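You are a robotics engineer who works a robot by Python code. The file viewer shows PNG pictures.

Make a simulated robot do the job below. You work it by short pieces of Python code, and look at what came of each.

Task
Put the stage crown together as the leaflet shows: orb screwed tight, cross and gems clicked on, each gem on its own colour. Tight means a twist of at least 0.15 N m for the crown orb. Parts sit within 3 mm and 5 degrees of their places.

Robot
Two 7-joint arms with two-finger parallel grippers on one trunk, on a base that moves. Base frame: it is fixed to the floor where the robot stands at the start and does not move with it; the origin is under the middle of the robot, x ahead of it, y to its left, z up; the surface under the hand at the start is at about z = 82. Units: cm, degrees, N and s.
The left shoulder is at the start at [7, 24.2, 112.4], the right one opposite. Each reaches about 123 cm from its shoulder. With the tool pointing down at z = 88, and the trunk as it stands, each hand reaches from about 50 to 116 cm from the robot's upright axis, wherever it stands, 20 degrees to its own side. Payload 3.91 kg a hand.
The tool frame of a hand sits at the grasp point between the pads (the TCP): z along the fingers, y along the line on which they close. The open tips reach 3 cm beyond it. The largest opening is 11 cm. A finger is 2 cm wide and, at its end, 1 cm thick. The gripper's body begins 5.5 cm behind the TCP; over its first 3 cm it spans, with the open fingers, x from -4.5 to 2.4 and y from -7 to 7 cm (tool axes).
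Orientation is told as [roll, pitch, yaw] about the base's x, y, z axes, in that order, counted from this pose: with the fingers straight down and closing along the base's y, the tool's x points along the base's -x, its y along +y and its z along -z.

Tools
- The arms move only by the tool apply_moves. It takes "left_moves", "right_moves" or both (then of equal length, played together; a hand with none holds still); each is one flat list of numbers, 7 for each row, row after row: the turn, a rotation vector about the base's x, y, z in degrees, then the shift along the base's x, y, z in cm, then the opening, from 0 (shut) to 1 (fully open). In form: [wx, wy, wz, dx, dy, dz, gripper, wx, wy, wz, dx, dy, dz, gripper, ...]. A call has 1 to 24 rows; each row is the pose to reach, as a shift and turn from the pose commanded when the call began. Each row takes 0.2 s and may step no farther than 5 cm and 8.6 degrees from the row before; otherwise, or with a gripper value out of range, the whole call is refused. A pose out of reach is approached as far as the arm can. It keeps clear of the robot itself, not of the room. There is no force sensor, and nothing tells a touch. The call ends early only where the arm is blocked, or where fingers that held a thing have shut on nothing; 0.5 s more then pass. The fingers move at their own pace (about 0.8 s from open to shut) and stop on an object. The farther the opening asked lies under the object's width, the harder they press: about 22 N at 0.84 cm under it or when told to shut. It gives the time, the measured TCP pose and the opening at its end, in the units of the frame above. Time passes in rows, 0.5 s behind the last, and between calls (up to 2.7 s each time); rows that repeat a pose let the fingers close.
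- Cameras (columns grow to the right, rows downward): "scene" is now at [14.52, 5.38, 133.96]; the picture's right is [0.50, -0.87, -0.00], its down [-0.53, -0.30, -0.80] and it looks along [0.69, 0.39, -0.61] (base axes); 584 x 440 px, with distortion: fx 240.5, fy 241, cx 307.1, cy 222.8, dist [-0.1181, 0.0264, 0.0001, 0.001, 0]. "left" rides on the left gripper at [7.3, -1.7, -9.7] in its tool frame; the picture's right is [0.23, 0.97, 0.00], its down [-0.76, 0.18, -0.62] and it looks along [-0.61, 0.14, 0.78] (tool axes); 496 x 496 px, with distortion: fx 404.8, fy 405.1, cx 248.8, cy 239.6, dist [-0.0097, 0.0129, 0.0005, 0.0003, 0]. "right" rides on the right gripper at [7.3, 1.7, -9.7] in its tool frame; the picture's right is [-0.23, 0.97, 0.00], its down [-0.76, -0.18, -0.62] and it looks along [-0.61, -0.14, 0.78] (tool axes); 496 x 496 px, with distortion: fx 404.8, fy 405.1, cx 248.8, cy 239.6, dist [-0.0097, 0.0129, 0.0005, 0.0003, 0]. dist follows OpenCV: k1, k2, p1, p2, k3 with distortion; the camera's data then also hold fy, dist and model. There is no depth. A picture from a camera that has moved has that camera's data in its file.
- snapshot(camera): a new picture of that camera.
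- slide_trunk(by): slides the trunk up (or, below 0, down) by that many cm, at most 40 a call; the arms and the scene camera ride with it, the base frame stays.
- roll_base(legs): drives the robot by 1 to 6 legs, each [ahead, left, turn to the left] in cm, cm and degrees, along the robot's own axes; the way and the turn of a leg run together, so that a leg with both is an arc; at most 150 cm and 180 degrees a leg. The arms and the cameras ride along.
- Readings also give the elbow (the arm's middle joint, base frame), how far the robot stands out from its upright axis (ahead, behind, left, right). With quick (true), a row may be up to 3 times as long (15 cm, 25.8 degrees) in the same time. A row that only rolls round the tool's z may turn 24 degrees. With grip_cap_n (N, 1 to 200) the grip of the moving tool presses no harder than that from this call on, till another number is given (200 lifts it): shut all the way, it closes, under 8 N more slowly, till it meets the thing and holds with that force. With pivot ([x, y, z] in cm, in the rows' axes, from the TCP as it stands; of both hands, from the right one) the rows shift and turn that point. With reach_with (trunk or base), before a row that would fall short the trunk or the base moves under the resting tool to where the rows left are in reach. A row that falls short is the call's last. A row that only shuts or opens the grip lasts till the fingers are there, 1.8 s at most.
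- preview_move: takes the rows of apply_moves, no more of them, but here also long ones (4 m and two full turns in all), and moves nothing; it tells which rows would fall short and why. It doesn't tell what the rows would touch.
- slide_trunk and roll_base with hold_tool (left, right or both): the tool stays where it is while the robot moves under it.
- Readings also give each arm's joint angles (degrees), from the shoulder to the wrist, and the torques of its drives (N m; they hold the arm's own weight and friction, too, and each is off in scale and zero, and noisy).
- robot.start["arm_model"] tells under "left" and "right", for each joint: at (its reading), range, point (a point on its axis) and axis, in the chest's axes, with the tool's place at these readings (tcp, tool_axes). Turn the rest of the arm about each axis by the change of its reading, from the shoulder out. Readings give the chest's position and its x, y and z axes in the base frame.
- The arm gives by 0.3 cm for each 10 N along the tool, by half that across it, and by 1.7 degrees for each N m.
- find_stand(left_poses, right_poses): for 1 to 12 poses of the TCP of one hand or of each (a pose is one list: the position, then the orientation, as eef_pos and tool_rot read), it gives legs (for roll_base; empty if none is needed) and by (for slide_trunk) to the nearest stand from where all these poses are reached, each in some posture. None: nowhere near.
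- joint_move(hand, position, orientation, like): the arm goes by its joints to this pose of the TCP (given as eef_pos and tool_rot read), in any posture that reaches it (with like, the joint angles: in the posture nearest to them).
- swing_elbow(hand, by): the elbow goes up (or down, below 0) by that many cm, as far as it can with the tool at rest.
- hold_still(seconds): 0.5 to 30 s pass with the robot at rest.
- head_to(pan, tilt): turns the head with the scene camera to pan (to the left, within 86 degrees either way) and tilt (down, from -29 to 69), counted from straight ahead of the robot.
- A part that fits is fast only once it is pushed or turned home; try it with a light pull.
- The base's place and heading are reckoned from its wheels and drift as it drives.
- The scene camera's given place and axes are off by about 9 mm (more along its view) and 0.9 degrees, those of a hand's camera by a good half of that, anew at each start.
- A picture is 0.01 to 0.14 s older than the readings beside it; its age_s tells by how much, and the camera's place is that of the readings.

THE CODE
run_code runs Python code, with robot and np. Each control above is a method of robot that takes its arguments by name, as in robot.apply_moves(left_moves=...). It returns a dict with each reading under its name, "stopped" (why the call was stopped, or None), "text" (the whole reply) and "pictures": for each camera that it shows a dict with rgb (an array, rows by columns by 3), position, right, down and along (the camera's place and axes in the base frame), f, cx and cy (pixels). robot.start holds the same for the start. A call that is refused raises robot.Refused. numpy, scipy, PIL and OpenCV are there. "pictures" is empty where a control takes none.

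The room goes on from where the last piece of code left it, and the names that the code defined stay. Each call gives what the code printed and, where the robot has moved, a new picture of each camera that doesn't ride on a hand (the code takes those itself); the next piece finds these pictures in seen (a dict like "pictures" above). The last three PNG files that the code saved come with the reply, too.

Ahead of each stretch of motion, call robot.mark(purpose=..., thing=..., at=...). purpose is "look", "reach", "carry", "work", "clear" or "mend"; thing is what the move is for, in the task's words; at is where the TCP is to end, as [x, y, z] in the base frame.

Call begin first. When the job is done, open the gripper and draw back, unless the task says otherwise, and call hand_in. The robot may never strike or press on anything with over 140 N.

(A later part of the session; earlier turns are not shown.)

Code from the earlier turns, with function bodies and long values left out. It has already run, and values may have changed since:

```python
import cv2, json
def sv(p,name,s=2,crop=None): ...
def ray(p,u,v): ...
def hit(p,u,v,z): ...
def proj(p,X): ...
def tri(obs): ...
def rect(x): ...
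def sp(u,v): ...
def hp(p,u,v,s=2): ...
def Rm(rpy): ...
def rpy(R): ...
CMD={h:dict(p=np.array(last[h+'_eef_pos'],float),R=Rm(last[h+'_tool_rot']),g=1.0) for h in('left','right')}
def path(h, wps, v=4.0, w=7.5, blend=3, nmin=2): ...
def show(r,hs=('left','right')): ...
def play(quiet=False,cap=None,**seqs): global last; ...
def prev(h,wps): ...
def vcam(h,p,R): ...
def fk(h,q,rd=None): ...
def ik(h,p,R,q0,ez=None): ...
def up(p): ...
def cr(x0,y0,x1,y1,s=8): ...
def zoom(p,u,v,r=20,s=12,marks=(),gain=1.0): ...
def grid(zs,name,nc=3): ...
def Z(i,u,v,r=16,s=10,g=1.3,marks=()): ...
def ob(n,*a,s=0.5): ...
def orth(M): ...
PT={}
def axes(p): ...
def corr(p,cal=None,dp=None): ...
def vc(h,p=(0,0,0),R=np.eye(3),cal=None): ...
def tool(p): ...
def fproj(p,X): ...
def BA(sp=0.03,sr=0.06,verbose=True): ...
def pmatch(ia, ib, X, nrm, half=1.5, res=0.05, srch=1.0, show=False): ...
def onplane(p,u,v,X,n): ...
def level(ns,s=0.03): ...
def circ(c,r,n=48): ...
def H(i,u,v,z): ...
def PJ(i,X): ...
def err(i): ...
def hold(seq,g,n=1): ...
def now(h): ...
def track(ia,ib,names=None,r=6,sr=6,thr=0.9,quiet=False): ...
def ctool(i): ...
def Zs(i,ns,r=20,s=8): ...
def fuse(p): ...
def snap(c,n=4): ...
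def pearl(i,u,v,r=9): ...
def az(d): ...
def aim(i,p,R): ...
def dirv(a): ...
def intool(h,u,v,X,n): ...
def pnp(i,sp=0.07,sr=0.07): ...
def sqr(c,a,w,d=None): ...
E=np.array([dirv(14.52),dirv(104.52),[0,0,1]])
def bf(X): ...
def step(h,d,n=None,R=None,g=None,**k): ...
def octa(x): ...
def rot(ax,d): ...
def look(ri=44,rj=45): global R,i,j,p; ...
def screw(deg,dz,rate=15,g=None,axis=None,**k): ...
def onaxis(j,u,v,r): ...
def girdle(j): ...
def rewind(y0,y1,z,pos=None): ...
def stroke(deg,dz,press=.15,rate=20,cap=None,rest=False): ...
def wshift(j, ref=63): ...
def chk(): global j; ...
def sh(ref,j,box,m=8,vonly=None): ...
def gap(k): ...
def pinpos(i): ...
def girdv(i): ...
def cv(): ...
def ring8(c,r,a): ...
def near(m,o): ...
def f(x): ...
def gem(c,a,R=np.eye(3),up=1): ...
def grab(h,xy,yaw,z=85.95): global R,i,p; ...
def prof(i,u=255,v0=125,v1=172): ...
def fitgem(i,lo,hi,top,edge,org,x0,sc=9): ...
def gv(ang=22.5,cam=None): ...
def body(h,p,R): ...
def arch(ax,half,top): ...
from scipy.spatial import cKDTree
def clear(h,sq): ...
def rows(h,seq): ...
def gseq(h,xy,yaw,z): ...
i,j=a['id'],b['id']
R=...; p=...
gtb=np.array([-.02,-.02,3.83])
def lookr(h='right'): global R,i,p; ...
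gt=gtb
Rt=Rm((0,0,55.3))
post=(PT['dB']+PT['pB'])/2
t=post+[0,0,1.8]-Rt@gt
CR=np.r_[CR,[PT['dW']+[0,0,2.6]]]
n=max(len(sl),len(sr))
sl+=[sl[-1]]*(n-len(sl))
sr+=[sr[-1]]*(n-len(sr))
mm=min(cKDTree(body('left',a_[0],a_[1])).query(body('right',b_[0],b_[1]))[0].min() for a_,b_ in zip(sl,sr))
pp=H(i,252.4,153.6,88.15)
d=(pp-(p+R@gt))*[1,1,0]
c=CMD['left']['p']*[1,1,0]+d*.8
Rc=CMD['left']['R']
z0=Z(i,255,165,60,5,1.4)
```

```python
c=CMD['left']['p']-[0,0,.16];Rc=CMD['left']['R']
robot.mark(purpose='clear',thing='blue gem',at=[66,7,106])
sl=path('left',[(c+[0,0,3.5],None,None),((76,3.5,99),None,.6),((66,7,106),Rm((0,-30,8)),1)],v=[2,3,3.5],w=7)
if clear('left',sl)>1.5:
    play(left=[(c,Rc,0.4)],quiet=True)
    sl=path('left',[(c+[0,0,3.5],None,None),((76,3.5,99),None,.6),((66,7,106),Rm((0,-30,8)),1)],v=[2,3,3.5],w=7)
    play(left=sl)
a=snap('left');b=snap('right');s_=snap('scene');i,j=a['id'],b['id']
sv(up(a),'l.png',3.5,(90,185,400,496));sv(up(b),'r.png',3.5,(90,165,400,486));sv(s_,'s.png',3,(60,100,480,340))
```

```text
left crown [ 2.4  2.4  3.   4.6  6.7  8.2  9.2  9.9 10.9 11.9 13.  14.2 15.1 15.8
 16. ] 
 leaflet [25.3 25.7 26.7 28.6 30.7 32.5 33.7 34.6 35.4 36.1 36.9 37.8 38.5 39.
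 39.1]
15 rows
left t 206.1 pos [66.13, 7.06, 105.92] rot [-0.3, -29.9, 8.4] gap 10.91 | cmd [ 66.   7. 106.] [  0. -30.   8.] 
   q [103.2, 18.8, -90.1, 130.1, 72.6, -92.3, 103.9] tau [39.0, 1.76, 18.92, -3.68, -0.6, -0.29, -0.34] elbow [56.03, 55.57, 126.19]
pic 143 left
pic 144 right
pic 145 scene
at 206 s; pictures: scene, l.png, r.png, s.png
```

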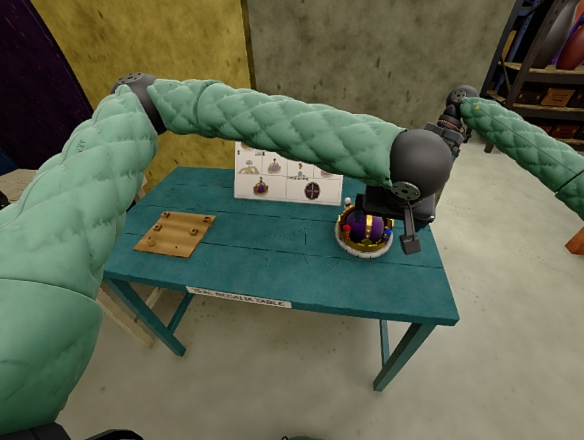

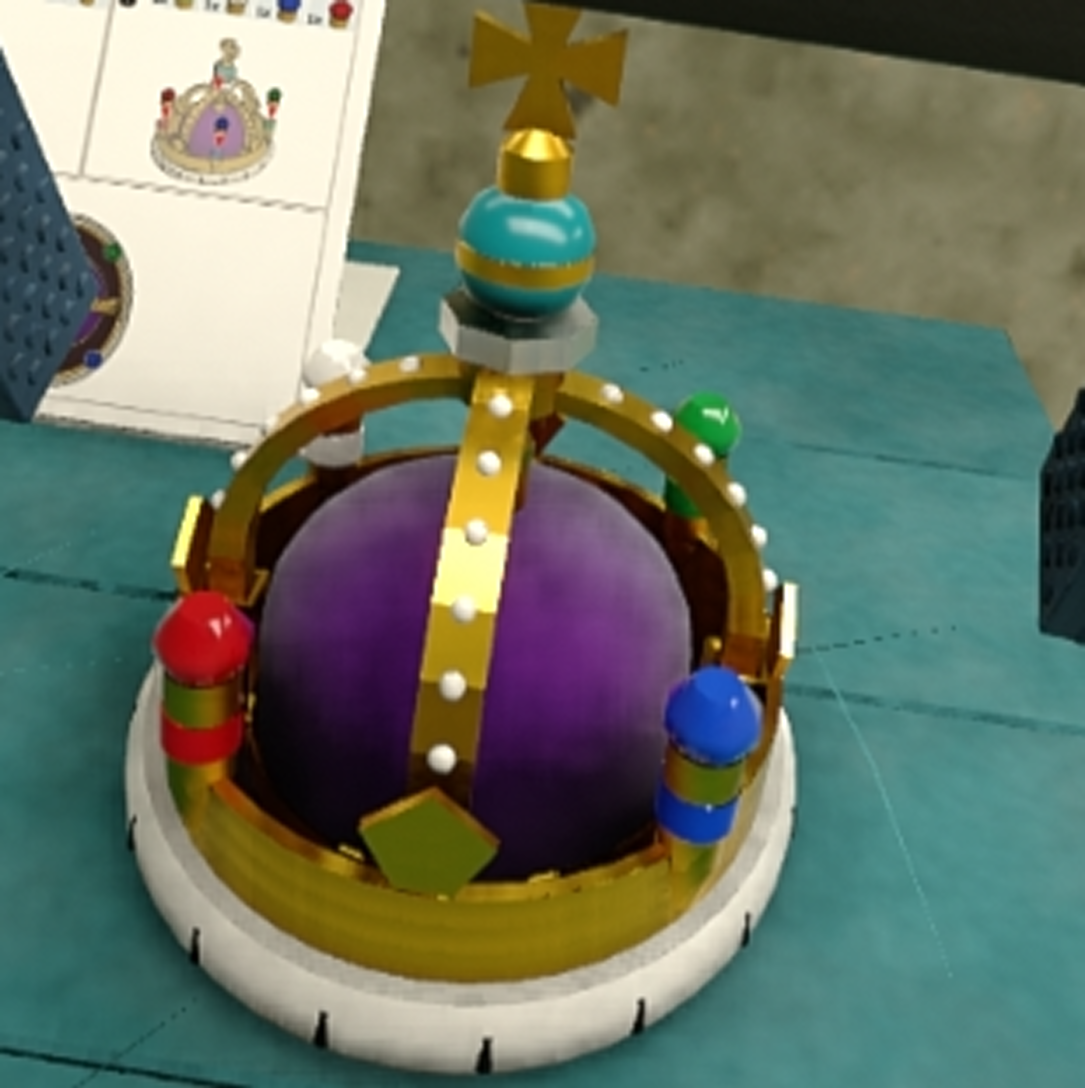

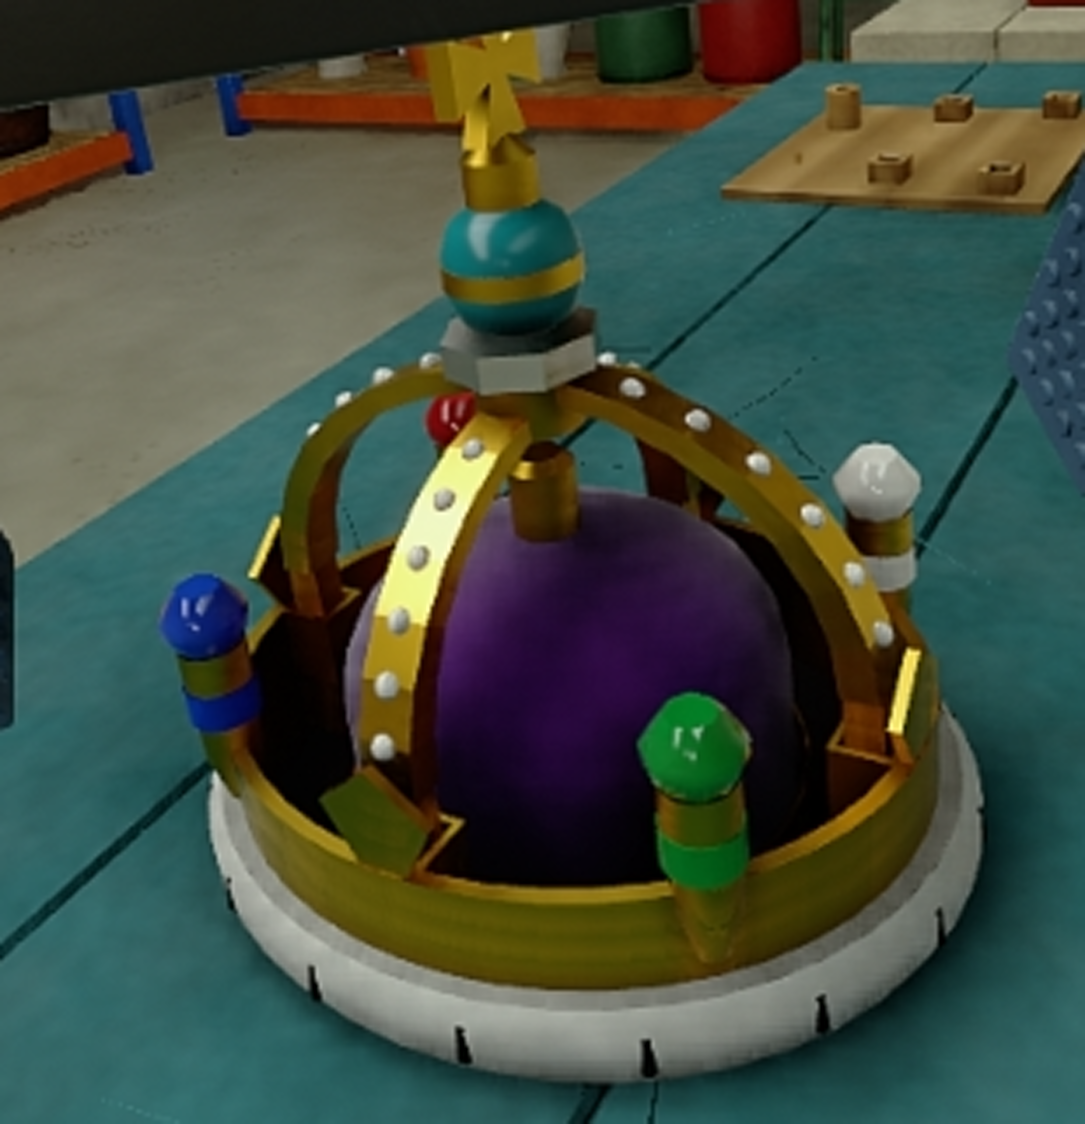

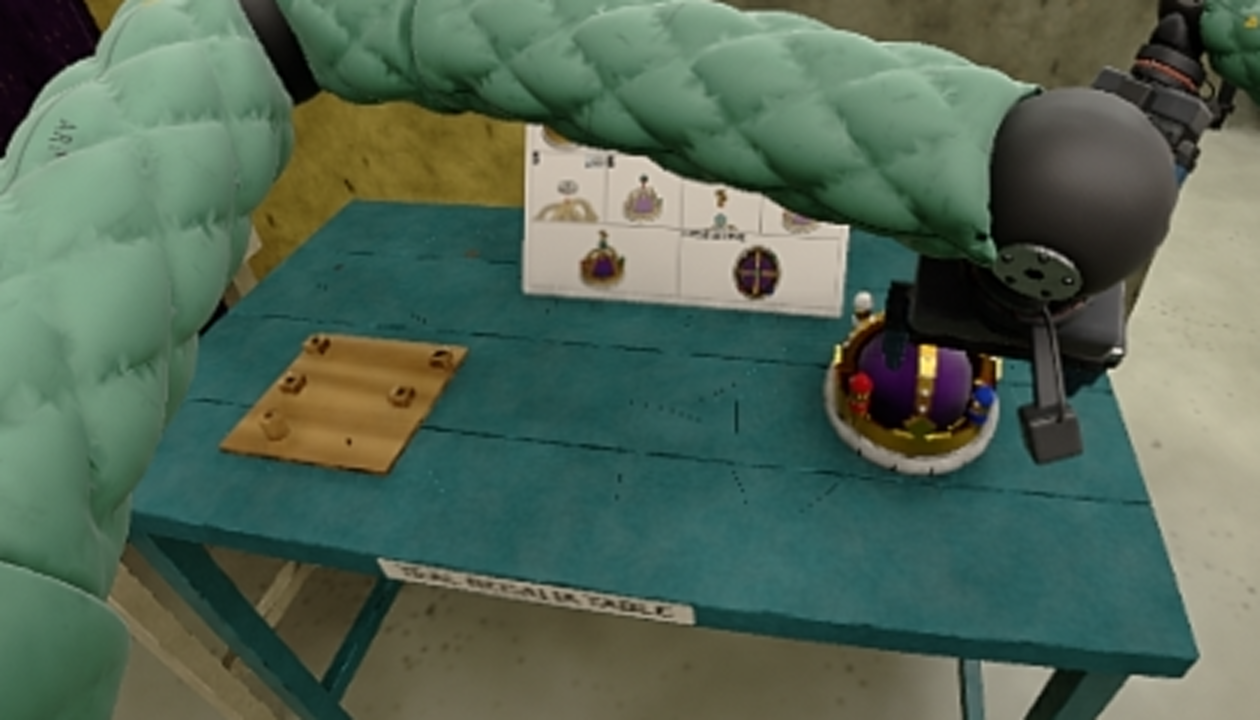

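```python
def L(x,y): return (495-(90+(x+.5)/3.5-.5),495-(185+(y+.5)/3.5-.5))
def Rr(x,y): return (495-(90+(x+.5)/3.5-.5),495-(165+(y+.5)/3.5-.5))
Q={}
for n,a_,b_ in[('orb',L(526,249),Rr(512,266)),('blue',L(713,716),Rr(204,617)),('green',L(708,424),Rr(694,747)),('white',L(336,369),Rr(877,483)),('red',L(204,639),Rr(455,418)),('foot',L(535,176),Rr(501,182))]:
    Q[n],e=tri([(corr(143),*a_),(corr(144),*b_)]);print(n,bf(Q[n]),e)
C_=np.mean([Q[n] for n in('blue','green','white','red')],0)*[1,1,0];print('orb off centre',(Q['orb']-C_)[:2])
M=np.r_[circ(C_+[0,0,97.46],1.72),circ(C_+[0,0,99.5],.9,16),circ(C_+[0,0,90.6],.9,16),ring8(C_+[0,0,96.1],2,14.5),ring8(C_+[0,0,95.3],2,14.5),[C_+E[1]*y-E[0]*.3+[0,0,z] for y in(-1.8,1.8) for z in(101.88,103.66)]]
zs=[]
for k in(143,144):
    z=Z(k,*PJ(k,C_+[0,0,97]),100,4,1.4);c0=np.round(PJ(k,C_+[0,0,97]))-100
    for m in PJ(k,M):cv2.circle(z,tuple(int(v) for v in np.round((m-c0)*4)),2,(255,0,255),-1)
    zs.append(z[::-1,::-1])
grid(zs,'a.png',2)
```

```text
orb [ 0.09 -0.15 97.83] [0.1, 0.1]
blue [-6.66 -5.98 89.96] [0.1, 0.1]
green [ 6.96 -6.07 90.08] [0.08, 0.08]
white [ 6.94  5.76 90.06] [0.18, 0.18]
red [-6.77  5.69 90.04] [0.11, 0.11]
foot [ 0.03 -0.13 99.85] [0.02, 0.02]
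orb off centre [-0.03 -0.01]
at 206 s; pictures: a.png
```

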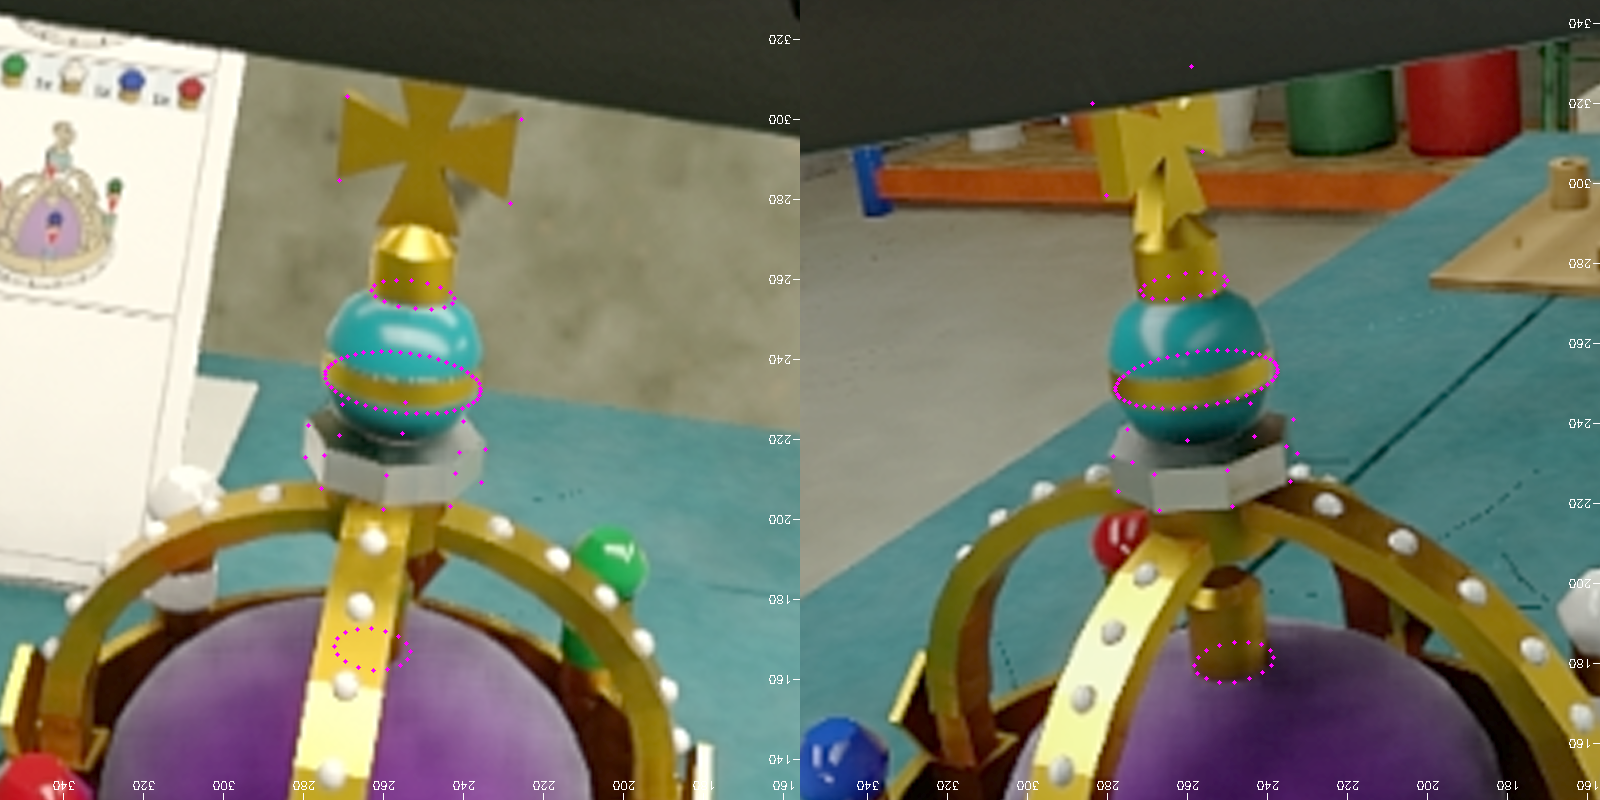

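Request:
hand_in()

```text
Handed in.
```

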